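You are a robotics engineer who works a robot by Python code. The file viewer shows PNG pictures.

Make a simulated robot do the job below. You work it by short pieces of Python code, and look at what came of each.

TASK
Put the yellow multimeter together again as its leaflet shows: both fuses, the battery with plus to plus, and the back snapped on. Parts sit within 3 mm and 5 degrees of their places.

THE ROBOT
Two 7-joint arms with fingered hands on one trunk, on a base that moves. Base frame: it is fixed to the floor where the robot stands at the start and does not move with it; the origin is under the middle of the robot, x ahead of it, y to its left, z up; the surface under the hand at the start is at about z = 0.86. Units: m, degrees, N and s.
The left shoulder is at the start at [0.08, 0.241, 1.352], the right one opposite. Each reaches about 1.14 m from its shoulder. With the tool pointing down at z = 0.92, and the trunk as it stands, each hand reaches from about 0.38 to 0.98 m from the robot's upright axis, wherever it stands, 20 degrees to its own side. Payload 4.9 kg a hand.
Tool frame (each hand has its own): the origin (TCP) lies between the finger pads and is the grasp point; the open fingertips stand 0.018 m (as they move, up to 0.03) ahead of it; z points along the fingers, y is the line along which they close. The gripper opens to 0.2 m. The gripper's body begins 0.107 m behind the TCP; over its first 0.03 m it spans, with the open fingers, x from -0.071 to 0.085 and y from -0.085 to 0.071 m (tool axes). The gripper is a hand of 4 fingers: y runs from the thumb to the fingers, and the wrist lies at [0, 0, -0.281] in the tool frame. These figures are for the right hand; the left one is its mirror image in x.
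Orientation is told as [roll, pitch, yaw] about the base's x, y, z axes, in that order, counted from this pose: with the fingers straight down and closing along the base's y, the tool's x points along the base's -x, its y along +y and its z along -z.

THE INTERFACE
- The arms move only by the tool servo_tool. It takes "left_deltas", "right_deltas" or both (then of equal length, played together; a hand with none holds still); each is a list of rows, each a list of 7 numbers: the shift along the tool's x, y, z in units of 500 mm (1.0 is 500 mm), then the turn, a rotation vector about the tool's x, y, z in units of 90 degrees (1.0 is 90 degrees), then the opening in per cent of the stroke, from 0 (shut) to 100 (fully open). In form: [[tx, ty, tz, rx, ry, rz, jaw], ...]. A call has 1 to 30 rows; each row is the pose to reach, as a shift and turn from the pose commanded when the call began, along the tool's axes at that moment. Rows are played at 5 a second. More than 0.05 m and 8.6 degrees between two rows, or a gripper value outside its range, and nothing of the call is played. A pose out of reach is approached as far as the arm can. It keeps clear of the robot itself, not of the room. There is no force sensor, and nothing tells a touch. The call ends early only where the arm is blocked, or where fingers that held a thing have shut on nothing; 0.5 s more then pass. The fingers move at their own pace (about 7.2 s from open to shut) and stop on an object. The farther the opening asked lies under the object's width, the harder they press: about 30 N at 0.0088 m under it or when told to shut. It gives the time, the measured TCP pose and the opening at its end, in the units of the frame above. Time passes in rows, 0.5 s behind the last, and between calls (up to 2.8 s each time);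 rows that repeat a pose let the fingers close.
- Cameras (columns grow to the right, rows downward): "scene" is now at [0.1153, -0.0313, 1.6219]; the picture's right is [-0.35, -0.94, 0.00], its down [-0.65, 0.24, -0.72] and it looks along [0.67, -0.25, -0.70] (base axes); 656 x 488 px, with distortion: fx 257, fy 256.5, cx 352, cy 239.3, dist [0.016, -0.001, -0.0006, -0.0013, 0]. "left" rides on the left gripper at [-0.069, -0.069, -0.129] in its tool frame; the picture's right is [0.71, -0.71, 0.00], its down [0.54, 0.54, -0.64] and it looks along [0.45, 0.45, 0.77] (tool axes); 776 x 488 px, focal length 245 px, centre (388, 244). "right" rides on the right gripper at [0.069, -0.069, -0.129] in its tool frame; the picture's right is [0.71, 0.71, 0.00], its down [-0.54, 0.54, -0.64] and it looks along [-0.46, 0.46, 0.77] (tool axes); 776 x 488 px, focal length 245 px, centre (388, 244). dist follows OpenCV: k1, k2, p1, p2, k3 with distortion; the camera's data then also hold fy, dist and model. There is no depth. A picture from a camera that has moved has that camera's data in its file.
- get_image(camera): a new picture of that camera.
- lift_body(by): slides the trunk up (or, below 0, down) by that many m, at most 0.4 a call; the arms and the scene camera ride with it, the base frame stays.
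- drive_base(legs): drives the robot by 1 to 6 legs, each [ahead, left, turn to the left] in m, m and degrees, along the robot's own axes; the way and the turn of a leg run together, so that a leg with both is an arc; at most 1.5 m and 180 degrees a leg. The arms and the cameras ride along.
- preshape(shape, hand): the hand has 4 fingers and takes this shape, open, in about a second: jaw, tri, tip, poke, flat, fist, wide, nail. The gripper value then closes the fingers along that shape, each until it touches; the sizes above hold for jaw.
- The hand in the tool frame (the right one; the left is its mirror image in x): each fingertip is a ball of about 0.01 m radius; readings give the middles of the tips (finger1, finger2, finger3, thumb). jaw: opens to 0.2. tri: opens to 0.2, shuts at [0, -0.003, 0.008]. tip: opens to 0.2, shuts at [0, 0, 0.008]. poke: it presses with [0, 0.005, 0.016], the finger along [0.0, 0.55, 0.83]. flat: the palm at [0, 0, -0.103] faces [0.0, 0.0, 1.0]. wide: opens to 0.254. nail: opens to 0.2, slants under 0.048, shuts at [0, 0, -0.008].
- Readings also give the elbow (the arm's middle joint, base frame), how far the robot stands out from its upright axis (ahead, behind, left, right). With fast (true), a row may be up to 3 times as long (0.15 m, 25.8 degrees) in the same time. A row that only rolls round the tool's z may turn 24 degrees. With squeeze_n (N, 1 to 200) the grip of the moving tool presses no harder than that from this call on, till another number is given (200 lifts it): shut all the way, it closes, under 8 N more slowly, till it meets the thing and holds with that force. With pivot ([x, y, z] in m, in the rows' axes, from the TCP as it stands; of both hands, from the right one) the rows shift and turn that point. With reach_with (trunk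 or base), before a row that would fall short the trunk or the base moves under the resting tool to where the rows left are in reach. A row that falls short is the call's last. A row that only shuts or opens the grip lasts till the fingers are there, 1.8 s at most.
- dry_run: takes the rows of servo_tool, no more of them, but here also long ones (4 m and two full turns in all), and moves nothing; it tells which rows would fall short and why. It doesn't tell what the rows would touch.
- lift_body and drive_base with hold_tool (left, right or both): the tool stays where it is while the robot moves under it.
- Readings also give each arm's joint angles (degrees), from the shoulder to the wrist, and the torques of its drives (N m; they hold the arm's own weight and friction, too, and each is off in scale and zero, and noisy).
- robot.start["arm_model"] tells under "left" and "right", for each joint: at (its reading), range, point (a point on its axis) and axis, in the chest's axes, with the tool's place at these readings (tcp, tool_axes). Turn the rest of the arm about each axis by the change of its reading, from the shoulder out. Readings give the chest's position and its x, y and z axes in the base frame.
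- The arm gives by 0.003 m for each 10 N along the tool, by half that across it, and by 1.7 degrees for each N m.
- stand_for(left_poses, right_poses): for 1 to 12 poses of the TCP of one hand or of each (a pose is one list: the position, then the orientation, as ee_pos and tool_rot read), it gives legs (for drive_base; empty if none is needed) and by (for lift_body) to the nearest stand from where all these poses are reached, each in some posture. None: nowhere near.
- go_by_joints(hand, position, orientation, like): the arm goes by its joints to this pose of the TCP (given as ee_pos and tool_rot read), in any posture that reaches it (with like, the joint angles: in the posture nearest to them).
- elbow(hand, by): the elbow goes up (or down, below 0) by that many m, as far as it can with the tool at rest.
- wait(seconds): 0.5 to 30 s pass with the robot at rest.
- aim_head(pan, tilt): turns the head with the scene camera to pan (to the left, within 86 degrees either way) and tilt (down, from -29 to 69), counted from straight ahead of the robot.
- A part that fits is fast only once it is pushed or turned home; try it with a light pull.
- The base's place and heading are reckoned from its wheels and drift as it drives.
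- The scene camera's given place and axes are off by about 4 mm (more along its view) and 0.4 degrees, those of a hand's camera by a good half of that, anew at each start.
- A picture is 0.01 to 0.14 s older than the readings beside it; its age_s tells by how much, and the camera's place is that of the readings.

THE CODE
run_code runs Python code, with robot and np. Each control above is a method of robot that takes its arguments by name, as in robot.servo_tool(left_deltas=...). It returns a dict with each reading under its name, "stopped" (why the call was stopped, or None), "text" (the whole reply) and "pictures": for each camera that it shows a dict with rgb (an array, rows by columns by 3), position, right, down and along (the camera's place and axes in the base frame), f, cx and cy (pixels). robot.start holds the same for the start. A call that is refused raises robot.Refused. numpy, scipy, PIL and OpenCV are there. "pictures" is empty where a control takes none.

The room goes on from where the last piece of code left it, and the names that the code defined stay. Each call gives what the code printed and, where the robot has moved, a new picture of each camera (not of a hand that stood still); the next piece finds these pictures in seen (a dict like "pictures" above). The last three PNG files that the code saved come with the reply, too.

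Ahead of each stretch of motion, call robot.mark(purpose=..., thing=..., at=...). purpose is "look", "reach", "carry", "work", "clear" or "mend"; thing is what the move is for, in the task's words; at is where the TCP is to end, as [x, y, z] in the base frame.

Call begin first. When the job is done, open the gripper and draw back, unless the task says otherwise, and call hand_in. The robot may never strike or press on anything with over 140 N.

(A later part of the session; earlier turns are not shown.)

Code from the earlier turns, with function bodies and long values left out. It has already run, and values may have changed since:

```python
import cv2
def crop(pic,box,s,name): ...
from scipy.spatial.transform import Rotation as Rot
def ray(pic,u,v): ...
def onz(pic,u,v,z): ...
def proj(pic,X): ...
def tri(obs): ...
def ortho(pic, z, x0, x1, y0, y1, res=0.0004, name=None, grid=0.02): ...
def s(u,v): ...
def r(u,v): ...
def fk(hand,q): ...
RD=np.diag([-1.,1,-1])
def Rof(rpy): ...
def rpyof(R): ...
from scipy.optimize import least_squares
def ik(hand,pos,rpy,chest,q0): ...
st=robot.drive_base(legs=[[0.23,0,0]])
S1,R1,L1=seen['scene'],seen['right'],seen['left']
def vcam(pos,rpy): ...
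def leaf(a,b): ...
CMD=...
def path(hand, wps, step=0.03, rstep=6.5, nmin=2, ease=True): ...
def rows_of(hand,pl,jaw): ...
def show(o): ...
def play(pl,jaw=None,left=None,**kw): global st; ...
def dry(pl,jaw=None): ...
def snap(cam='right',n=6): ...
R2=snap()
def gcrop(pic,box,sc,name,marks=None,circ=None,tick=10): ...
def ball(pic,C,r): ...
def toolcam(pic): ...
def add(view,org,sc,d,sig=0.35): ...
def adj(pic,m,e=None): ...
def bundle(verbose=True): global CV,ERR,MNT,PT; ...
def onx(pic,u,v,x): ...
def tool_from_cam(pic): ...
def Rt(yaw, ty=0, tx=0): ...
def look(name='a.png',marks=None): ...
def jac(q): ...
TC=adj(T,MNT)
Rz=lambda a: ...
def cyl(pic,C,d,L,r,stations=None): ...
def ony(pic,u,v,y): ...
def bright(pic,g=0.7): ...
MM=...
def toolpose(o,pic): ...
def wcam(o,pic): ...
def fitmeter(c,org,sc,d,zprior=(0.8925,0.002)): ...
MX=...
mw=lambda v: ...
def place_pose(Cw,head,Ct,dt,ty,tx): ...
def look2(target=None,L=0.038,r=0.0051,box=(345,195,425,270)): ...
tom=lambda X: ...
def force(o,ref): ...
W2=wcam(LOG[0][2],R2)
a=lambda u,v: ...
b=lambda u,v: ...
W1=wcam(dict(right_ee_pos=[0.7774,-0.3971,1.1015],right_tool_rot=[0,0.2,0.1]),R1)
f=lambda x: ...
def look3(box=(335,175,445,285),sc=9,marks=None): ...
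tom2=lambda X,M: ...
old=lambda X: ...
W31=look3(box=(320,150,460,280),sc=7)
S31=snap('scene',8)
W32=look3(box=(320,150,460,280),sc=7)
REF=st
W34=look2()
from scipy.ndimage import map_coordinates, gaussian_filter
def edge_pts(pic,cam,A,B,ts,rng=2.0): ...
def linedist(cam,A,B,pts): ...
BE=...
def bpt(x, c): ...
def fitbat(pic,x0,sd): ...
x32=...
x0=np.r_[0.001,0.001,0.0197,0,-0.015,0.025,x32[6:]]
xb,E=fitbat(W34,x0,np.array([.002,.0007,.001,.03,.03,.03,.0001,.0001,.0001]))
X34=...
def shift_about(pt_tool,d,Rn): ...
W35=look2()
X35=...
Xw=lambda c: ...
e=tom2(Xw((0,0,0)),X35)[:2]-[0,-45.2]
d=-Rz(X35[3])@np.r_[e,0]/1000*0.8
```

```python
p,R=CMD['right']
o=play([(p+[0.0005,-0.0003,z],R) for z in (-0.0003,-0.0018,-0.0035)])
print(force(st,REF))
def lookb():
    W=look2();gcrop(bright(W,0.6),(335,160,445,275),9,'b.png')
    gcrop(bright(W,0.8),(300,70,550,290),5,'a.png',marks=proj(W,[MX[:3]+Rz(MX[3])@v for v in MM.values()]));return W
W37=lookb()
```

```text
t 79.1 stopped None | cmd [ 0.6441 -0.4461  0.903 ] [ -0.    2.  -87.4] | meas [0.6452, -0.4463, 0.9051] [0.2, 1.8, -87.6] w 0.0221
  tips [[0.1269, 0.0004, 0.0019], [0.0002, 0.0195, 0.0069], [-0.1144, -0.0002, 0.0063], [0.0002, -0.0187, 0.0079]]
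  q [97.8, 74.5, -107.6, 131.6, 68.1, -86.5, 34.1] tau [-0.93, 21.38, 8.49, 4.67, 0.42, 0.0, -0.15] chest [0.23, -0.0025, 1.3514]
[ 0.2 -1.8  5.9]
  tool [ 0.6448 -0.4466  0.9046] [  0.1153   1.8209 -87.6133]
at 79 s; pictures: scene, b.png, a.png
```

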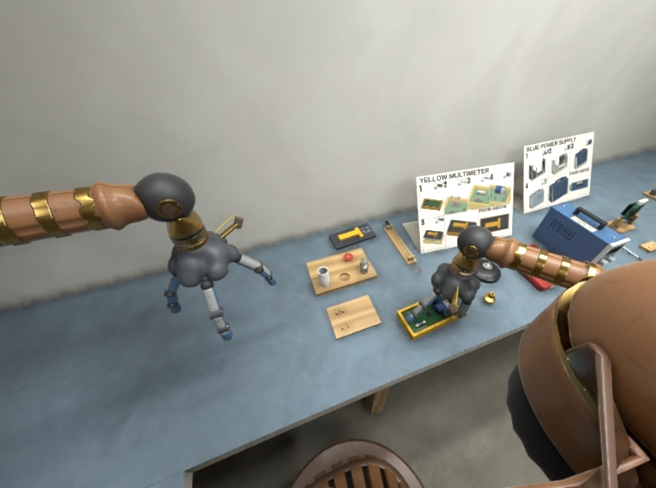

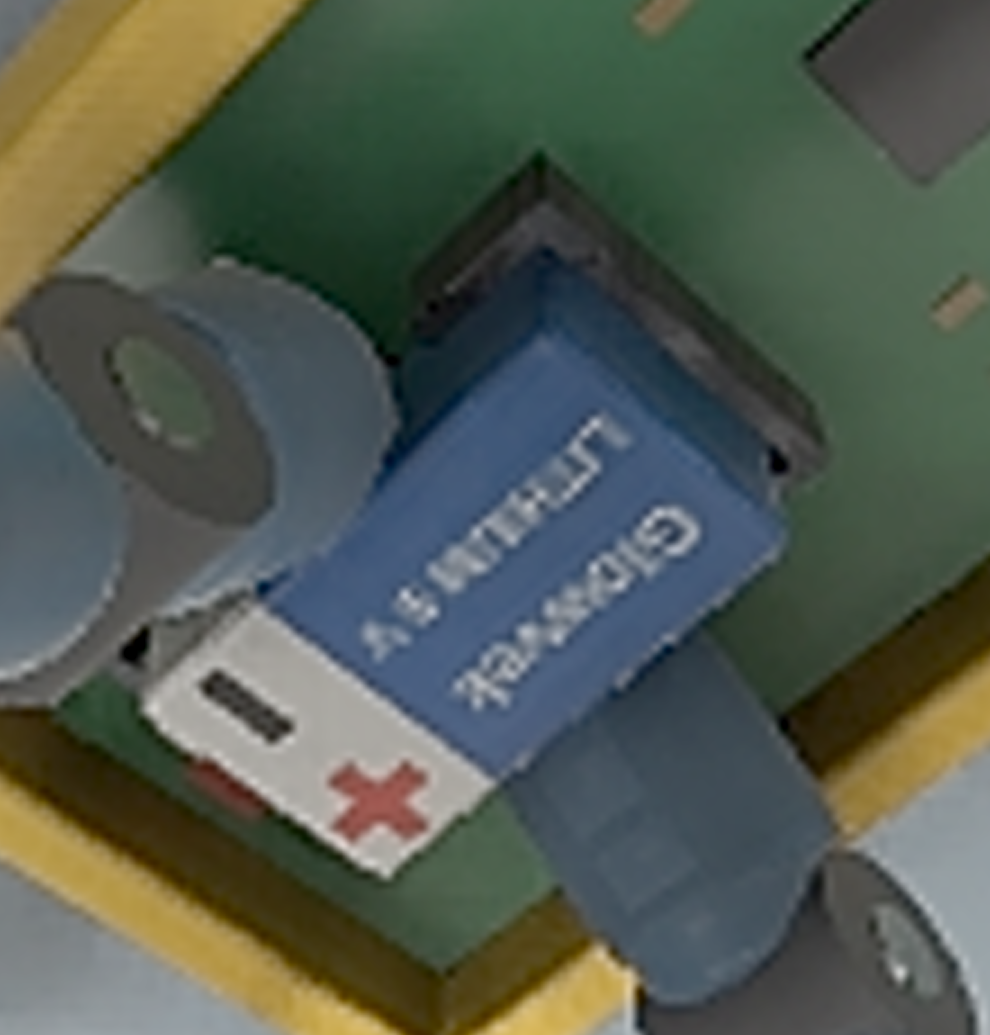

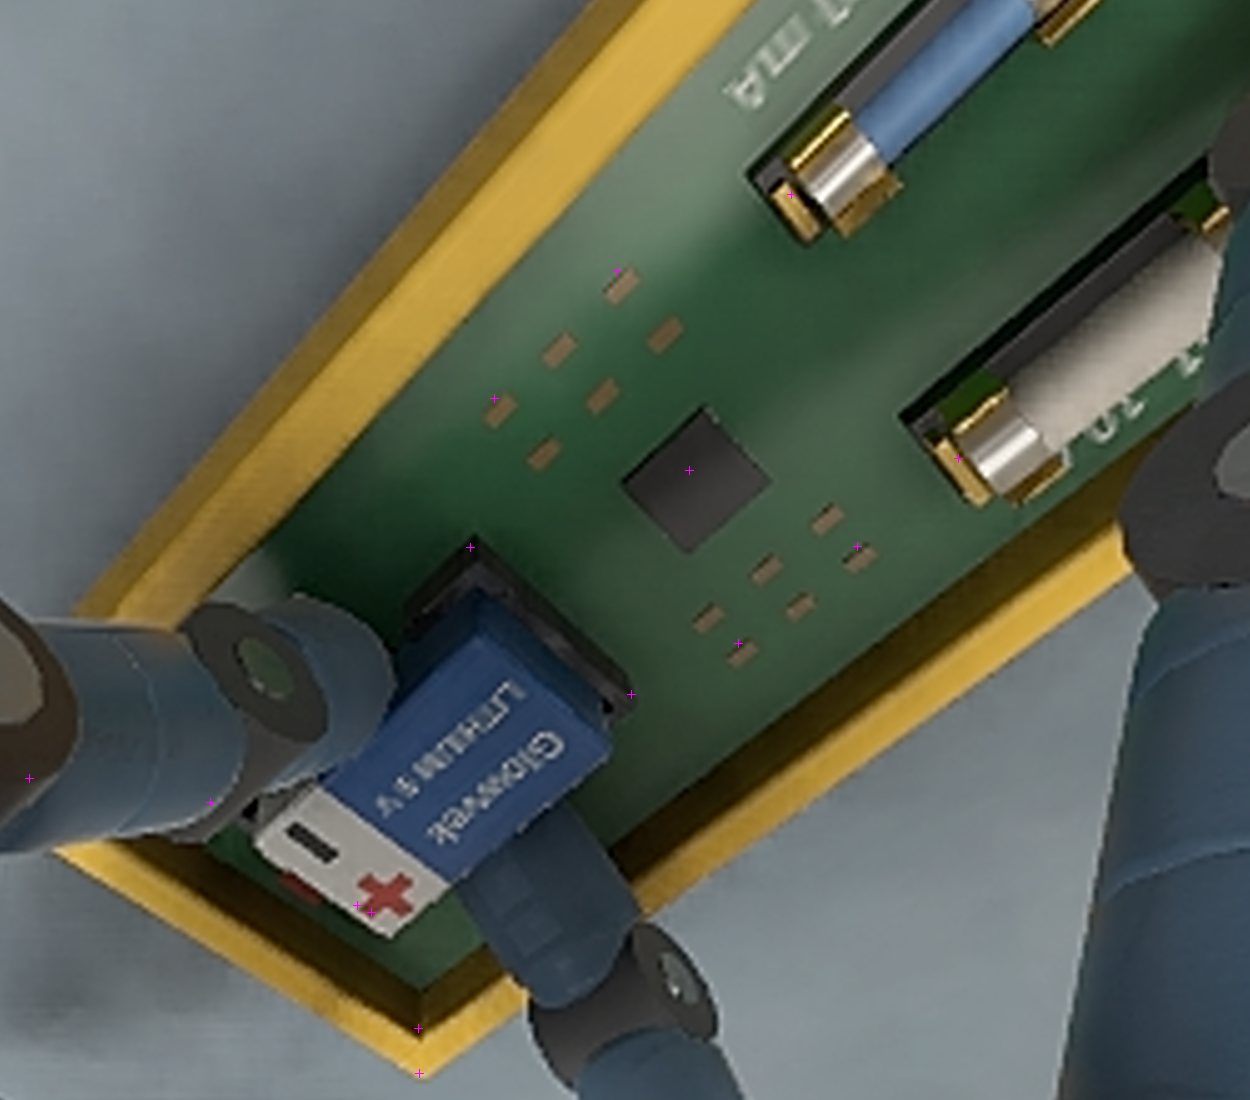

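```python
robot.mark(purpose='work',thing='9 V battery (press into its holder)',at=[0.644,-0.4465,0.900])
p,R=CMD['right']
o=play([(p+[0,-0.0003,z],R) for z in (-0.002,-0.004,-0.006,-0.008,-0.009)])
print(force(st,REF))
W38=lookb()
```

```text
t 80.4 stopped None | cmd [ 0.6441 -0.4464  0.894 ] [ -0.    2.  -87.4] | meas [0.6439, -0.448, 0.9014] [-0.1, 1.8, -87.5] w 0.0227
  tips [[0.1269, 0.0004, 0.0019], [0.0, 0.0206, 0.0079], [-0.1144, -0.0002, 0.0063], [0.0004, -0.0178, 0.0072]]
  q [97.7, 74.2, -107.9, 131.0, 67.9, -86.5, 33.8] tau [-0.32, 18.52, 3.97, 1.88, -0.05, -0.14, -0.08] chest [0.229, -0.002, 1.3529]
[-0.6 -0.9 20.9]
  tool [ 0.6439 -0.4473  0.9012] [ -0.1502   1.7947 -87.5052]
at 80 s; pictures: scene, right, b.png, a.png
```

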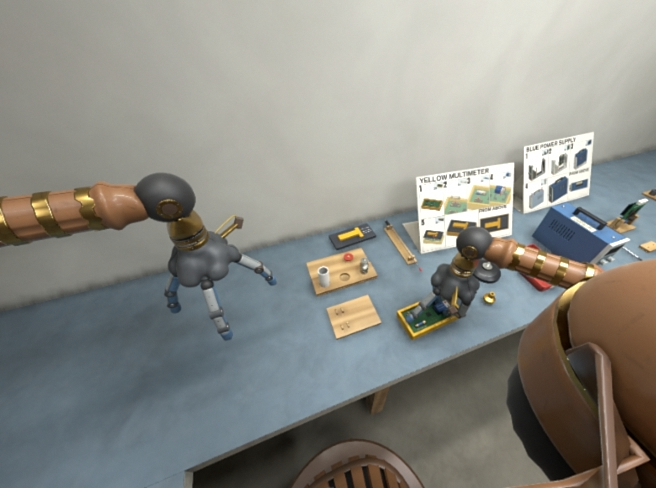

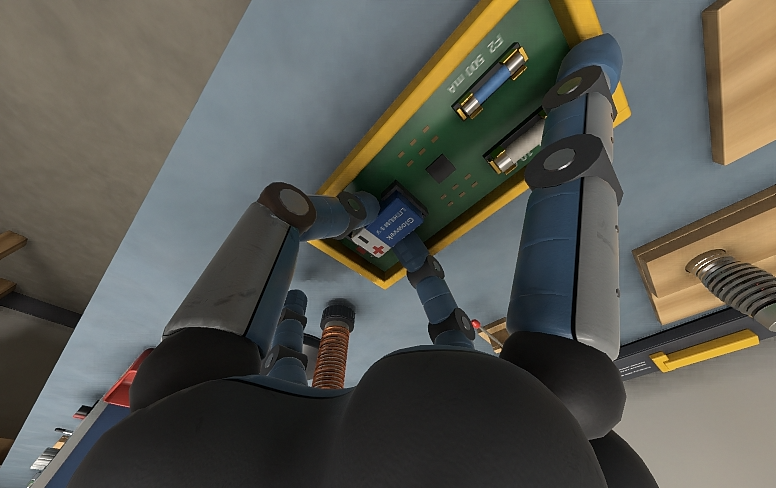

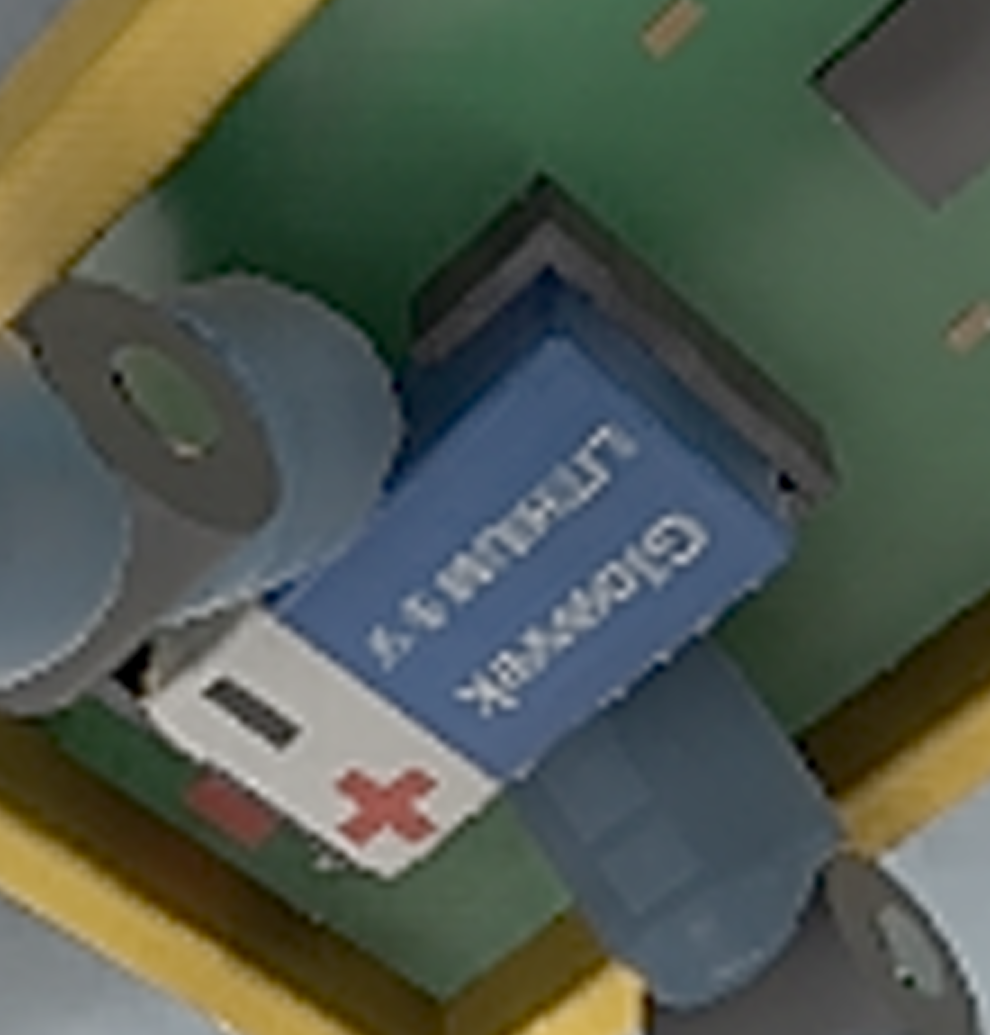

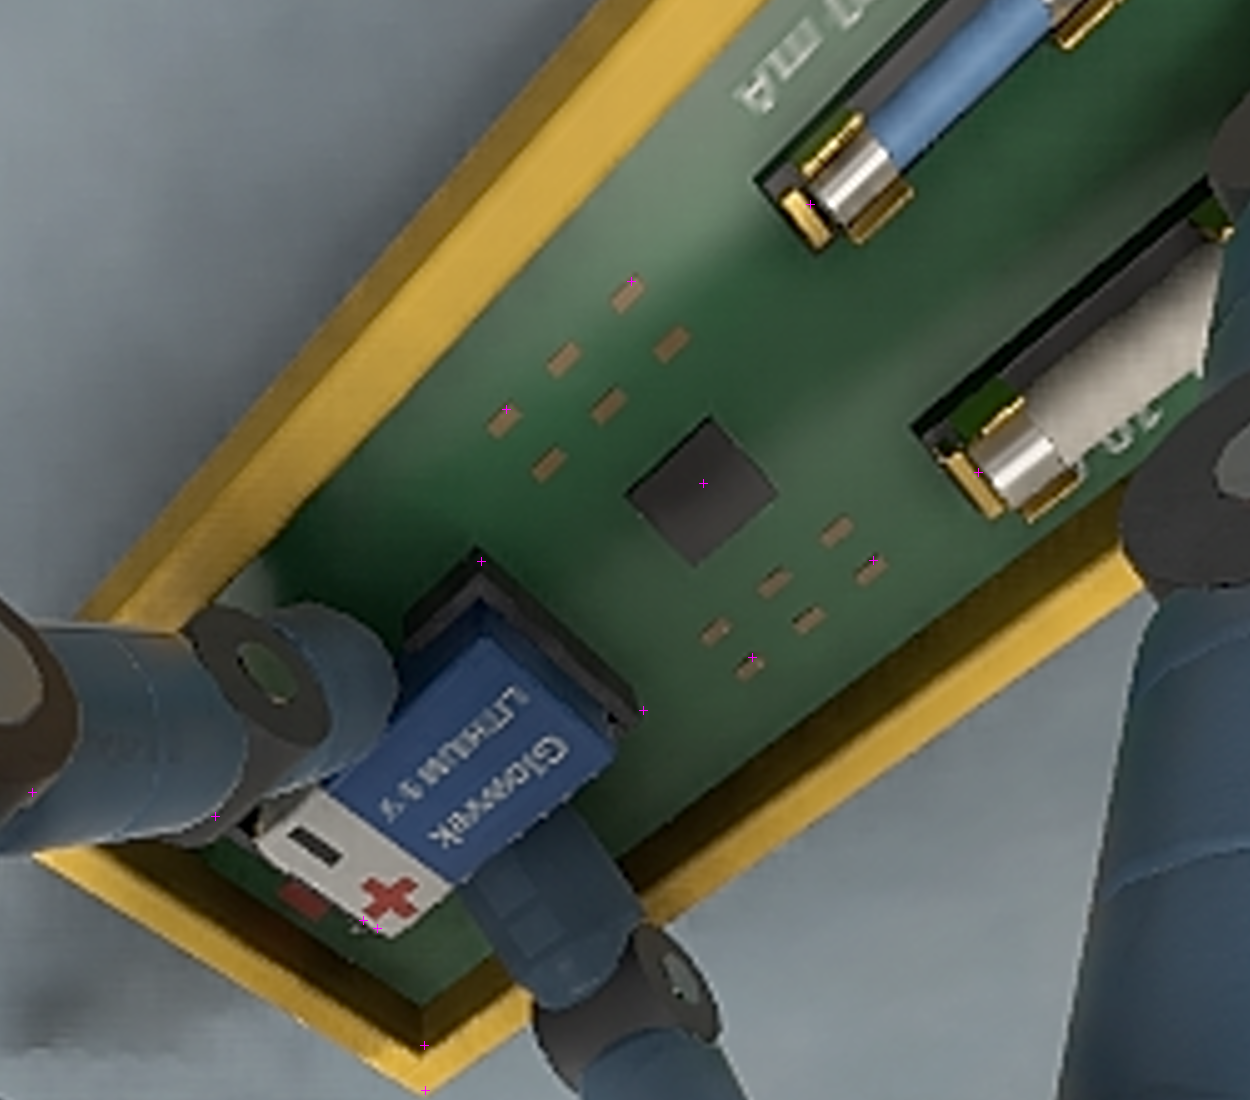

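```python
robot.mark(purpose='work',thing='9 V battery (light pull)',at=[0.644,-0.447,0.903])
p,R=CMD['right']
o=play([(np.array([p[0],p[1],z]),R) for z in (0.899,0.903,0.905,0.9055)])
print(force(st,REF))
W39=lookb()
def shift(a,b,box):
    x0,y0,x1,y1=box;A=cv2.cvtColor(a['rgb'],cv2.COLOR_RGB2GRAY).astype(np.float32);B=cv2.cvtColor(b['rgb'],cv2.COLOR_RGB2GRAY).astype(np.float32)
    M=np.array([[1,0,x0],[0,1,y0]],np.float32);_,M=cv2.findTransformECC(A[y0:y1,x0:x1],B,M,cv2.MOTION_TRANSLATION,(3,100,1e-5),None,3);return (M[:,2]-[x0,y0]).round(2)
print('battery',shift(W38,W39,(360,225,392,252)),'chip',shift(W38,W39,(420,148,460,188)),'coil',shift(W38,W39,(318,292,362,335)))
```

```text
t 81.5 stopped None | cmd [ 0.6441 -0.4464  0.9055] [ -0.    2.  -87.4] | meas [0.6441, -0.4465, 0.903] [0.0, 2.2, -87.5] w 0.0224
  tips [[0.1269, 0.0004, 0.0019], [0.0, 0.0206, 0.0079], [-0.1144, -0.0002, 0.0063], [0.0006, -0.0185, 0.0088]]
  q [98.0, 74.3, -107.5, 131.4, 68.4, -86.5, 33.8] tau [-1.05, 23.29, 12.02, 5.92, 0.23, -0.13, -0.11] chest [0.23, -0.0023, 1.3515]
[ 0.  -0.9 -3.7]
  tool [ 0.6442 -0.4474  0.9025] [ -0.0106   2.1506 -87.5751]
battery [-0.21 -1.07] chip [-1.01 -1.44] coil [ 0.23 -1.79]
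at 82 s; pictures: scene, b.png, a.png
```

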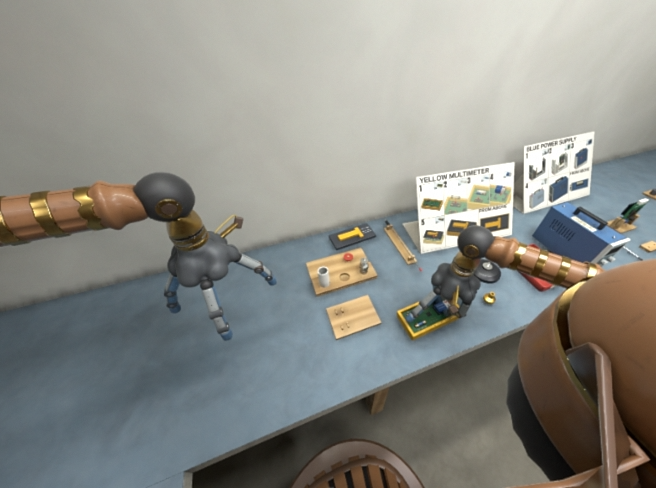

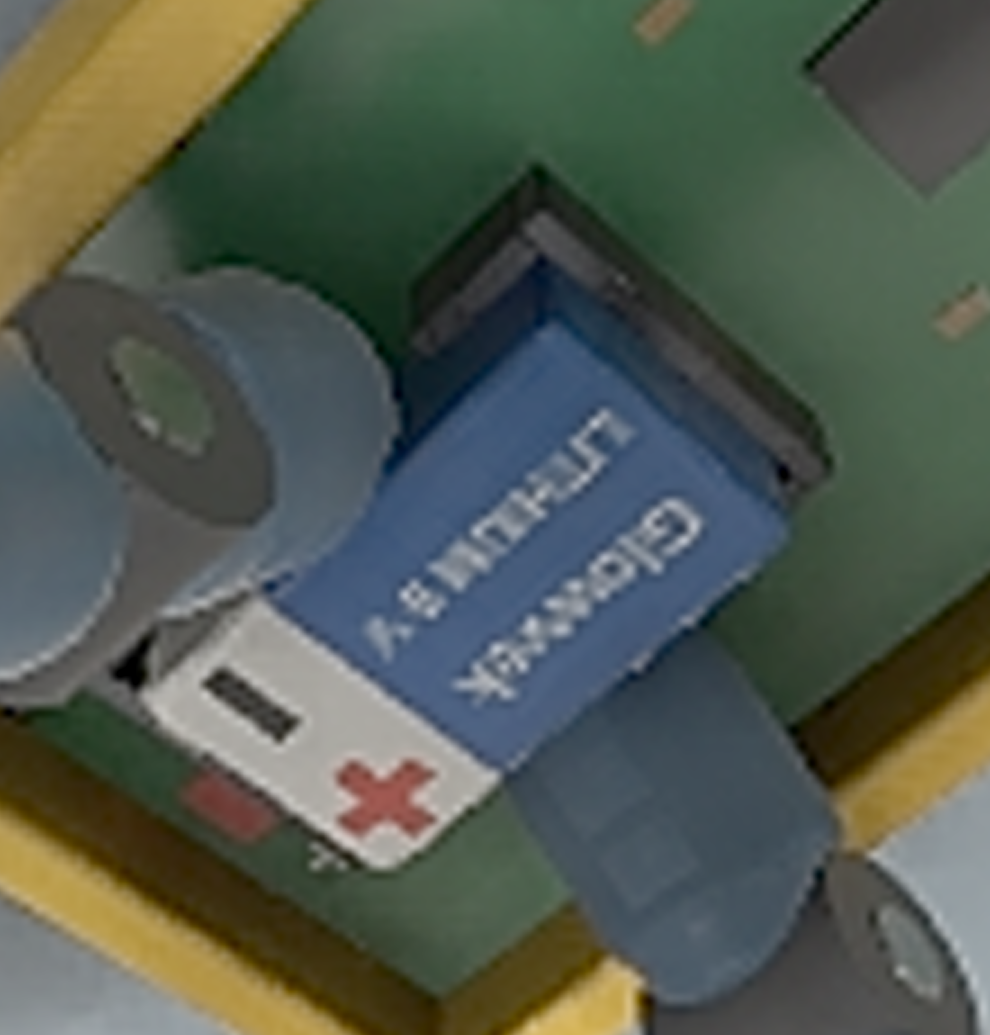

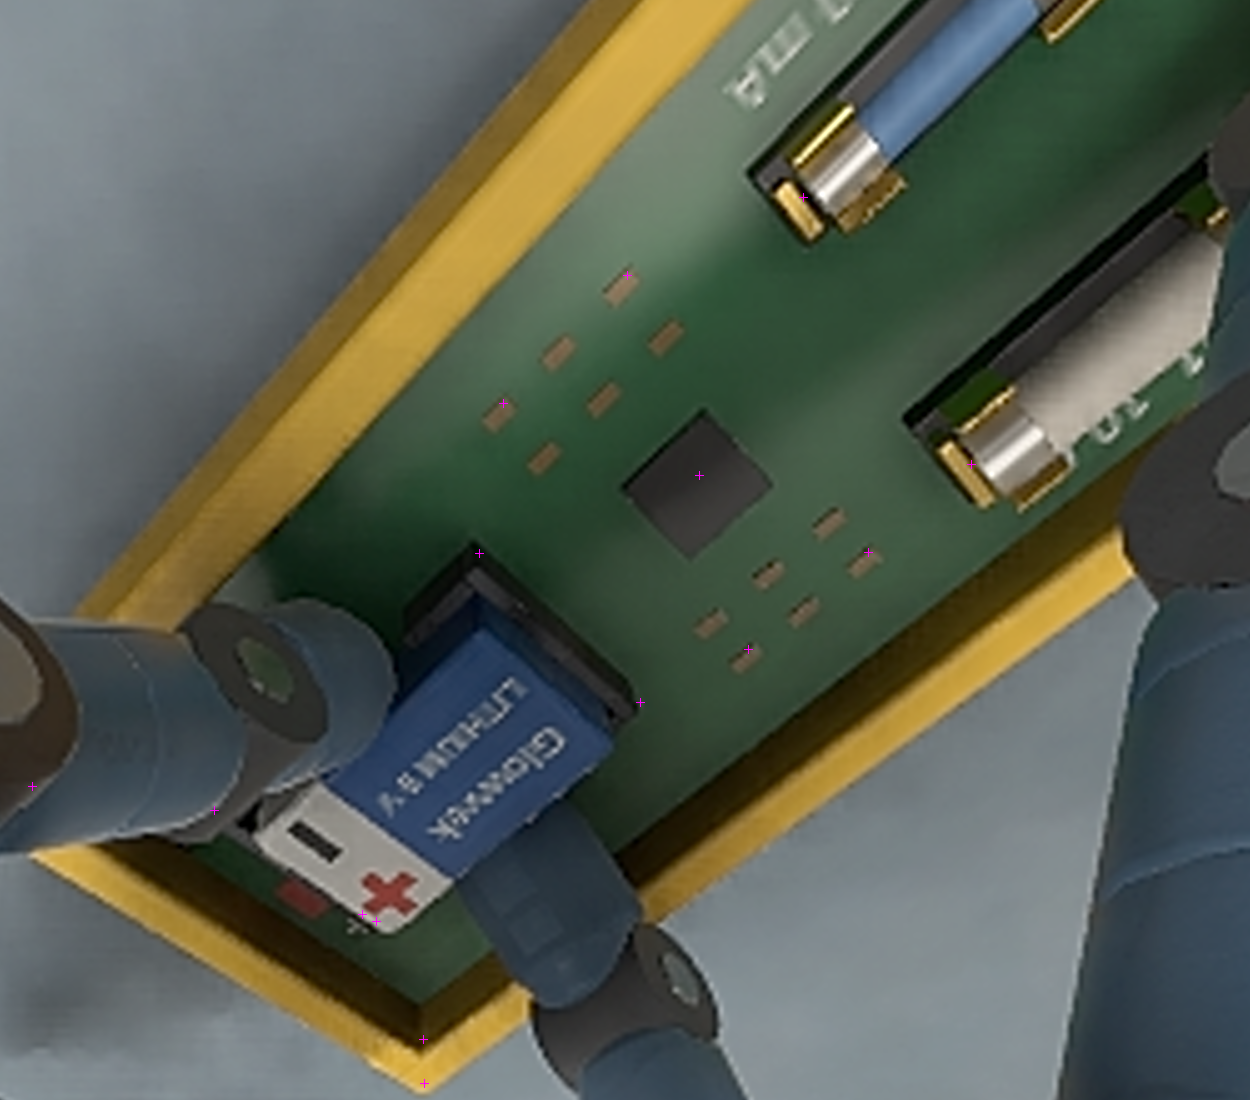

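```python
gcrop(bright(R1,0.6),(262,228,374,306),10,'a.png')
gcrop(bright(R2,0.6),(305,272,410,322),11,'b.png')
gcrop(bright(W31,0.6),(0,235,190,360),6.5,'c.png')
for nm,w,pts in [('R1',W1,[(250,258),(400,322),(640,385)]),('R2',W2,[(300,311),(420,315),(500,318),(680,323)]),('W31',W31,[(10,325),(660,440)])]:
    print(nm,[onz(w,*p,0.859) for p in pts])
print('L1',[onz(L1,*p,0.859) for p in [(119,0),(56,314)]])
```

```text
R1 [array([ 1.1545, -0.4187,  0.859 ]), array([ 1.0985, -0.0225,  0.859 ]), array([0.741, 0.974, 0.859])]
R2 [array([ 1.1546, -0.442 ,  0.859 ]), array([ 1.1563, -0.1459,  0.859 ]), array([1.1589, 0.0587, 0.859 ]), array([1.1572, 0.5355, 0.859 ])]
W31 [array([ 1.2301, -0.3687,  0.859 ]), array([0.686 , 1.0092, 0.859 ])]
L1 [array([1.1555, 0.1266, 0.859 ]), array([1.1506, 0.9295, 0.859 ])]
at 82 s; pictures: a.png, b.png, c.png
```

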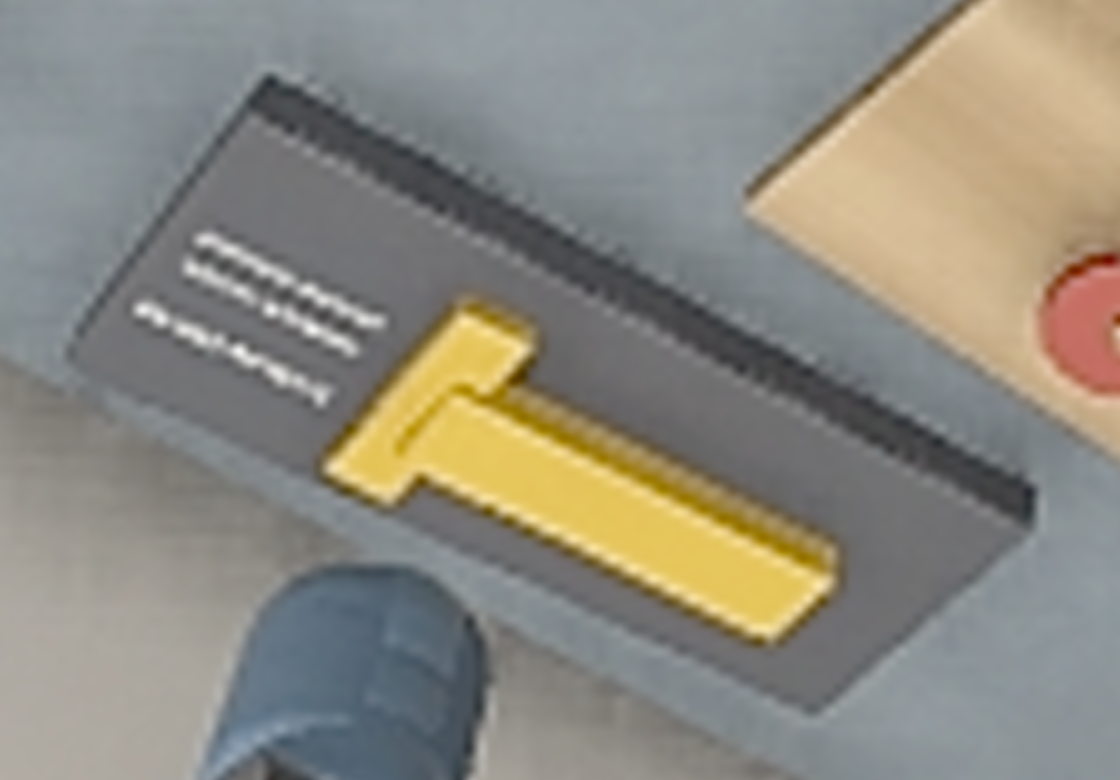

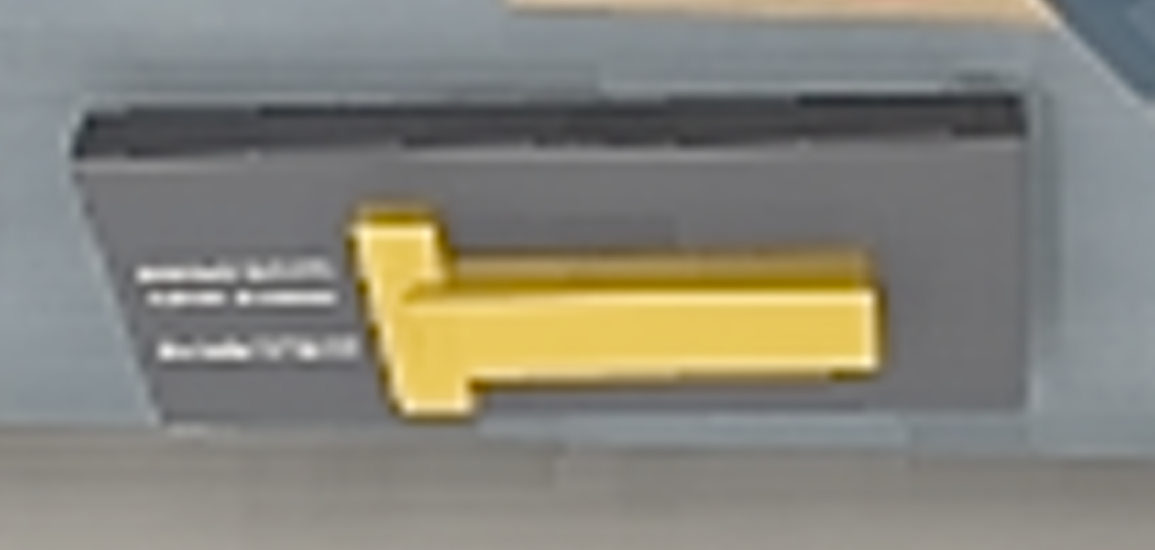

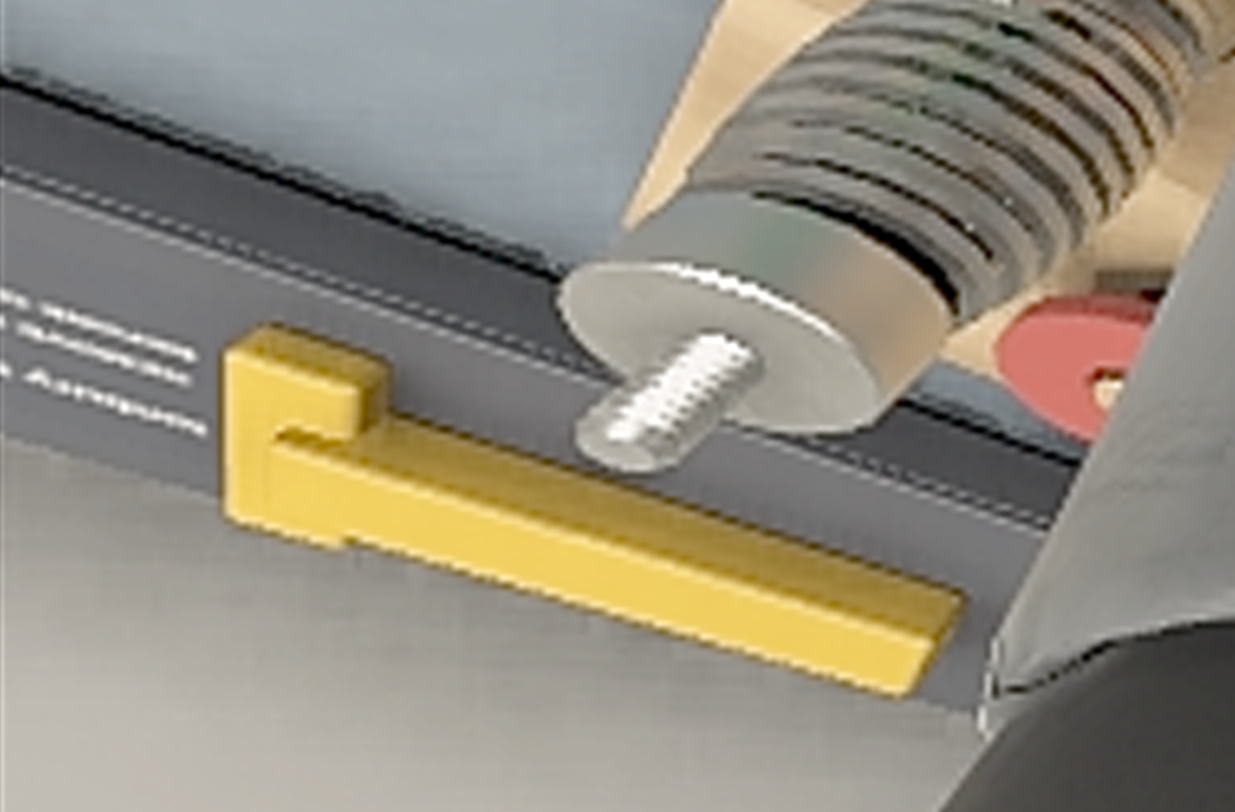

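```python
a=lambda u,v:(W1,262+u/10,228+v/10); b=lambda u,v:(W2,305+u/11,272+v/11); c=lambda u,v:(W31,u/6.5,235+v/6.5)
BP={}
for nm,ob in dict(tNR=[a(247,108),b(70,160)],tNL=[a(1037,530),b(1028,136)],tFL=[a(816,716),b(1028,411)],tFR=[a(64,356),b(163,429)],bNR=[a(270,72),b(92,113)],bNL=[a(1037,487),b(1025,93)],
   hNL=[a(838,581),b(879,288),c(935,642)],hFL=[a(772,645),b(879,371),c(905,697)],hNR=[a(462,392),b(400,301),c(275,440)],hNLb=[a(838,547),b(868,250),c(966,600)],xNR=[a(452,315),b(351,226),c(222,350)],xFR=[a(321,467),b(400,417),c(222,516)]).items():
    BP[nm],e=tri(ob);print(nm,BP[nm],e)
BC=np.mean([BP[k] for k in ('tNR','tNL','tFL','tFR')],0);d=BP['tNL']+BP['tFL']-BP['tNR']-BP['tFR'];BA=np.arctan2(-d[0],d[1]);print(BC,np.degrees(BA))
for k,v in BP.items(): print(k,(Rz(BA).T@(v-BC)*1000).round(1))
gcrop(bright(W32,0.6),(0,260,170,380),7,'a.png')
gcrop(bright(W38,0.6),(605,300,776,400),7,'b.png')
gcrop(bright(S31,0.9),(0,0,330,330),3,'c.png')
```

```text
tNR [ 1.0408 -0.3943  0.8751] [0.0004, 0.0004]
tNL [ 1.0249 -0.2112  0.8751] [0.0001, 0.0001]
tFL [ 1.1107 -0.2044  0.8756] [0.0007, 0.0007]
tFR [ 1.1246 -0.3869  0.8762] [0.0013, 0.0013]
bNR [ 1.0418 -0.3932  0.8623] [0.0004, 0.0004]
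bNL [ 1.026  -0.2114  0.8626] [0.0004, 0.0004]
hNL [ 1.0575 -0.2387  0.8863] [0.0001, 0.0007, 0.0007]
hFL [ 1.0829 -0.2369  0.8873] [0.0006, 0.0003, 0.0008]
hNR [ 1.0633 -0.3298  0.8877] [0.0008, 0.0015, 0.0011]
hNLb [ 1.0573 -0.2401  0.8777] [0.0001, 0.0002, 0.0002]
xNR [ 1.0514 -0.3405  0.8817] [0.0008, 0.0008, 0.0002]
xFR [ 1.1089 -0.3351  0.8827] [0.0008, 0.0011, 0.0004]
[ 1.0753 -0.2992  0.8755] 4.663349291449145
tNR [-42.1 -92.   -0.4]
tNL [-43.   91.8  -0.4]
tFL [43.  91.6  0.1]
tFR [ 42.1 -91.4   0.7]
bNR [-41.  -91.  -13.2]
bNL [-41.9  91.5 -12.9]
hNL [-12.8  61.7  10.8]
hFL [12.6 61.5 11.8]
hNR [-14.4 -29.5  12.2]
hNLb [-13.1  60.3   2.2]
xNR [-27.1 -39.2   6.2]
xFR [ 30.6 -38.5   7.2]
at 82 s; pictures: a.png, b.png, c.png
```

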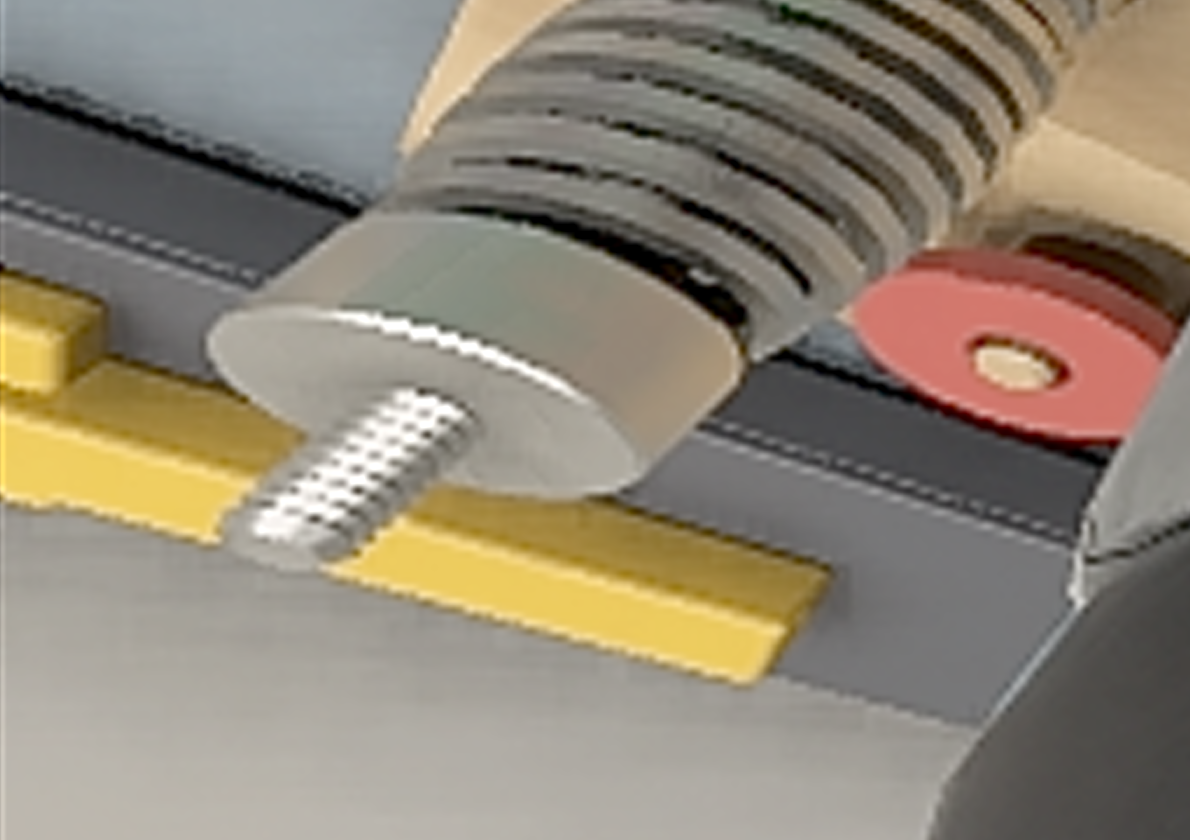

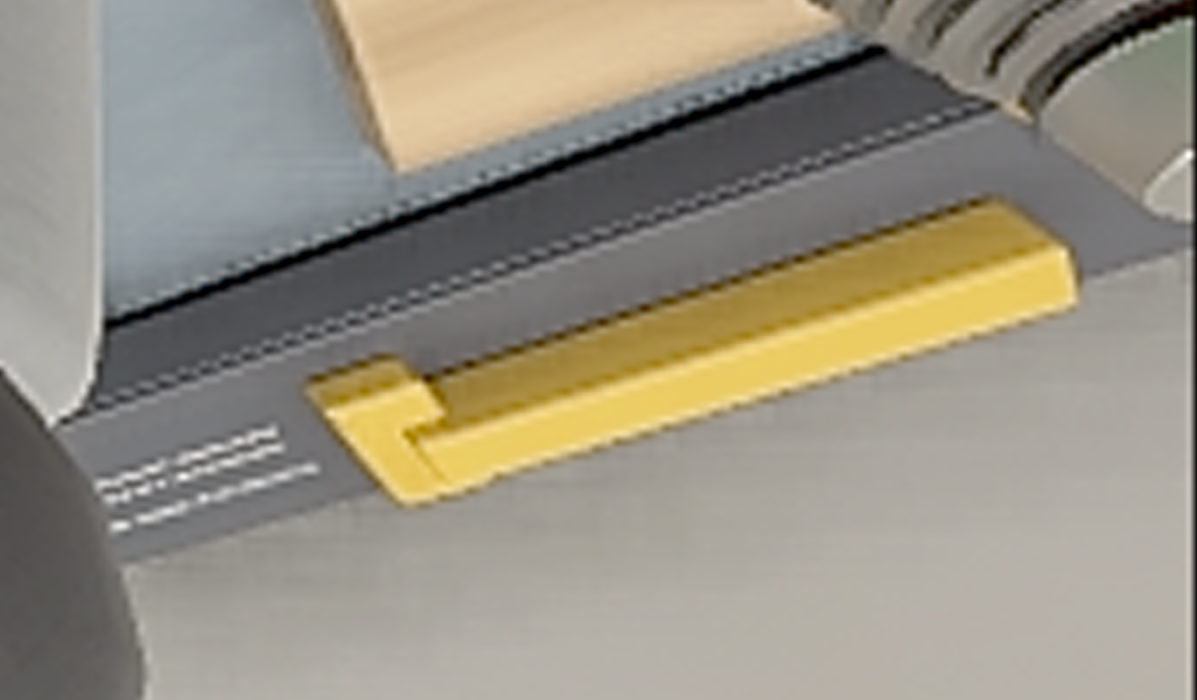

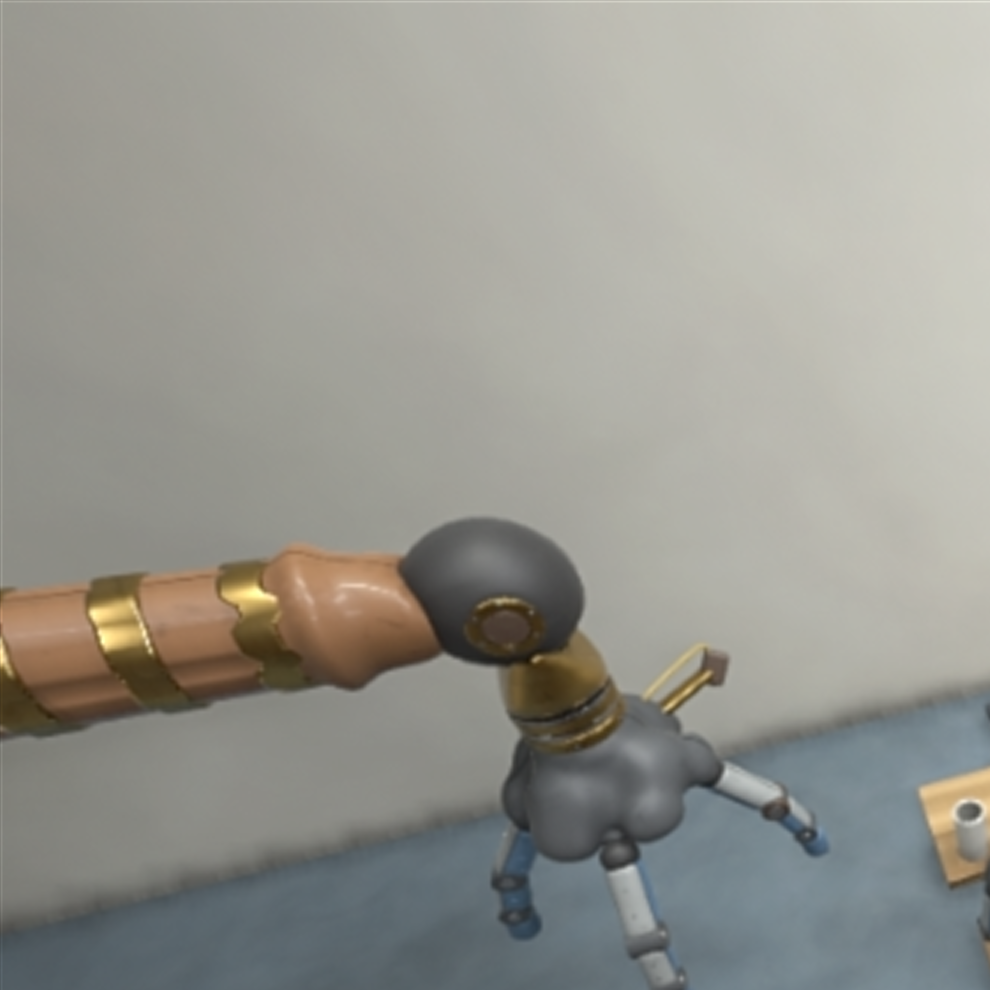

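```python
f=lambda x:np.r_[proj(TC,[x[0],-x[1],x[2]])[0]-[277,191],proj(TC,[x[0],x[1],x[2]])[0]-[470,328]]
so=least_squares(f,[0.013,0.06,-0.04]);print('PIP at 36 mm',so.x,so.fun,'rim of knuckle',[onx(TC,u,v,so.x[0]-0.0005) for u,v in [(257,176),(263,171),(300,203)]])
bw=lambda v:BC+Rz(BA)@(np.array(v)/1000)
Rb=Rt(np.degrees(BA)-90,0,-3)
HB=bw([-12,3,0]);HB[2]=0.935
p,R=CMD['right']
robot.mark(purpose='clear',thing='9 V battery',at=[0.644,-0.446,0.93])
o=play([(p+[0,0,-0.0015],R),(p+[0,0,-0.0015],R),(p+[0,0,0.004],R),(p+[0,0,0.013],R),(p+[0,0.002,0.026],R)],[0,16,16,16,18])
W40=lookb()
pl=path('right',[([0.665,-0.385,0.985],Rt(-86,0,0)),([0.80,-0.31,1.0],Rt(-85.5,0,-2)),([1.0,-0.298,0.995],Rb),(HB,Rb)],step=0.035)
OBST={'rotor':([0.8776,-0.27],0.014,0.952),'tube':([0.877,-0.121],0.018,0.951),'coil':([0.712,-0.582],0.018,0.99),'brass':([0.625,-0.622],0.012,0.915)}
def clear(pl,pts):
    for k,(c_,r_,zt) in OBST.items():
        m=9
        for p_,R_ in pl:
            for t in pts:
                X=p_+R_@np.array(t);m=min(m,np.hypot(max(np.linalg.norm(X[:2]-c_)-r_,0),max(X[2]-zt,0))-0.011)
        print(k,round(m,3),end='; ')
    print()
clear(pl,[[-0.146,0,-0.013],[0.146,0,-0.013],[0,0.031,0.008],[0,-0.031,0.008]])
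print(len(pl));dry(pl,21)
```

```text
PIP at 36 mm [ 0.01    0.0666 -0.047 ] [-0.4926  0.7084  0.816  -1.1735] rim of knuckle [array([ 0.0095, -0.0749, -0.0452]), array([ 0.0095, -0.0746, -0.0402]), array([ 0.0095, -0.0572, -0.0434])]
t 83.6 stopped None | cmd [ 0.6441 -0.4444  0.9315] [ -0.    2.  -87.4] | meas [0.6439, -0.4456, 0.9304] [-0.1, 2.1, -87.4] w 0.0356
  tips [[0.1409, 0.0, -0.008], [-0.0004, 0.0273, 0.0079], [-0.1451, 0.0002, -0.0132], [-0.0007, -0.0268, 0.0077]]
  q [97.7, 75.6, -104.3, 133.0, 71.4, -88.3, 34.7] tau [-0.84, 22.51, 10.67, 4.71, 0.32, -0.17, -0.16] chest [0.23, -0.002, 1.3516]
  tool [ 0.6439 -0.4457  0.9301] [ -0.099    2.123  -87.5144]
rotor 0.031; tube 0.053; coil 0.025; brass 0.043; 
19
every row is in reach
right fingertips at the last pose, as now bent (base frame): [[1.052, -0.159, 0.943], [1.091, -0.297, 0.928], [1.075, -0.444, 0.947], [1.037, -0.302, 0.925]]
at 84 s; pictures: scene, right, b.png, a.png
```

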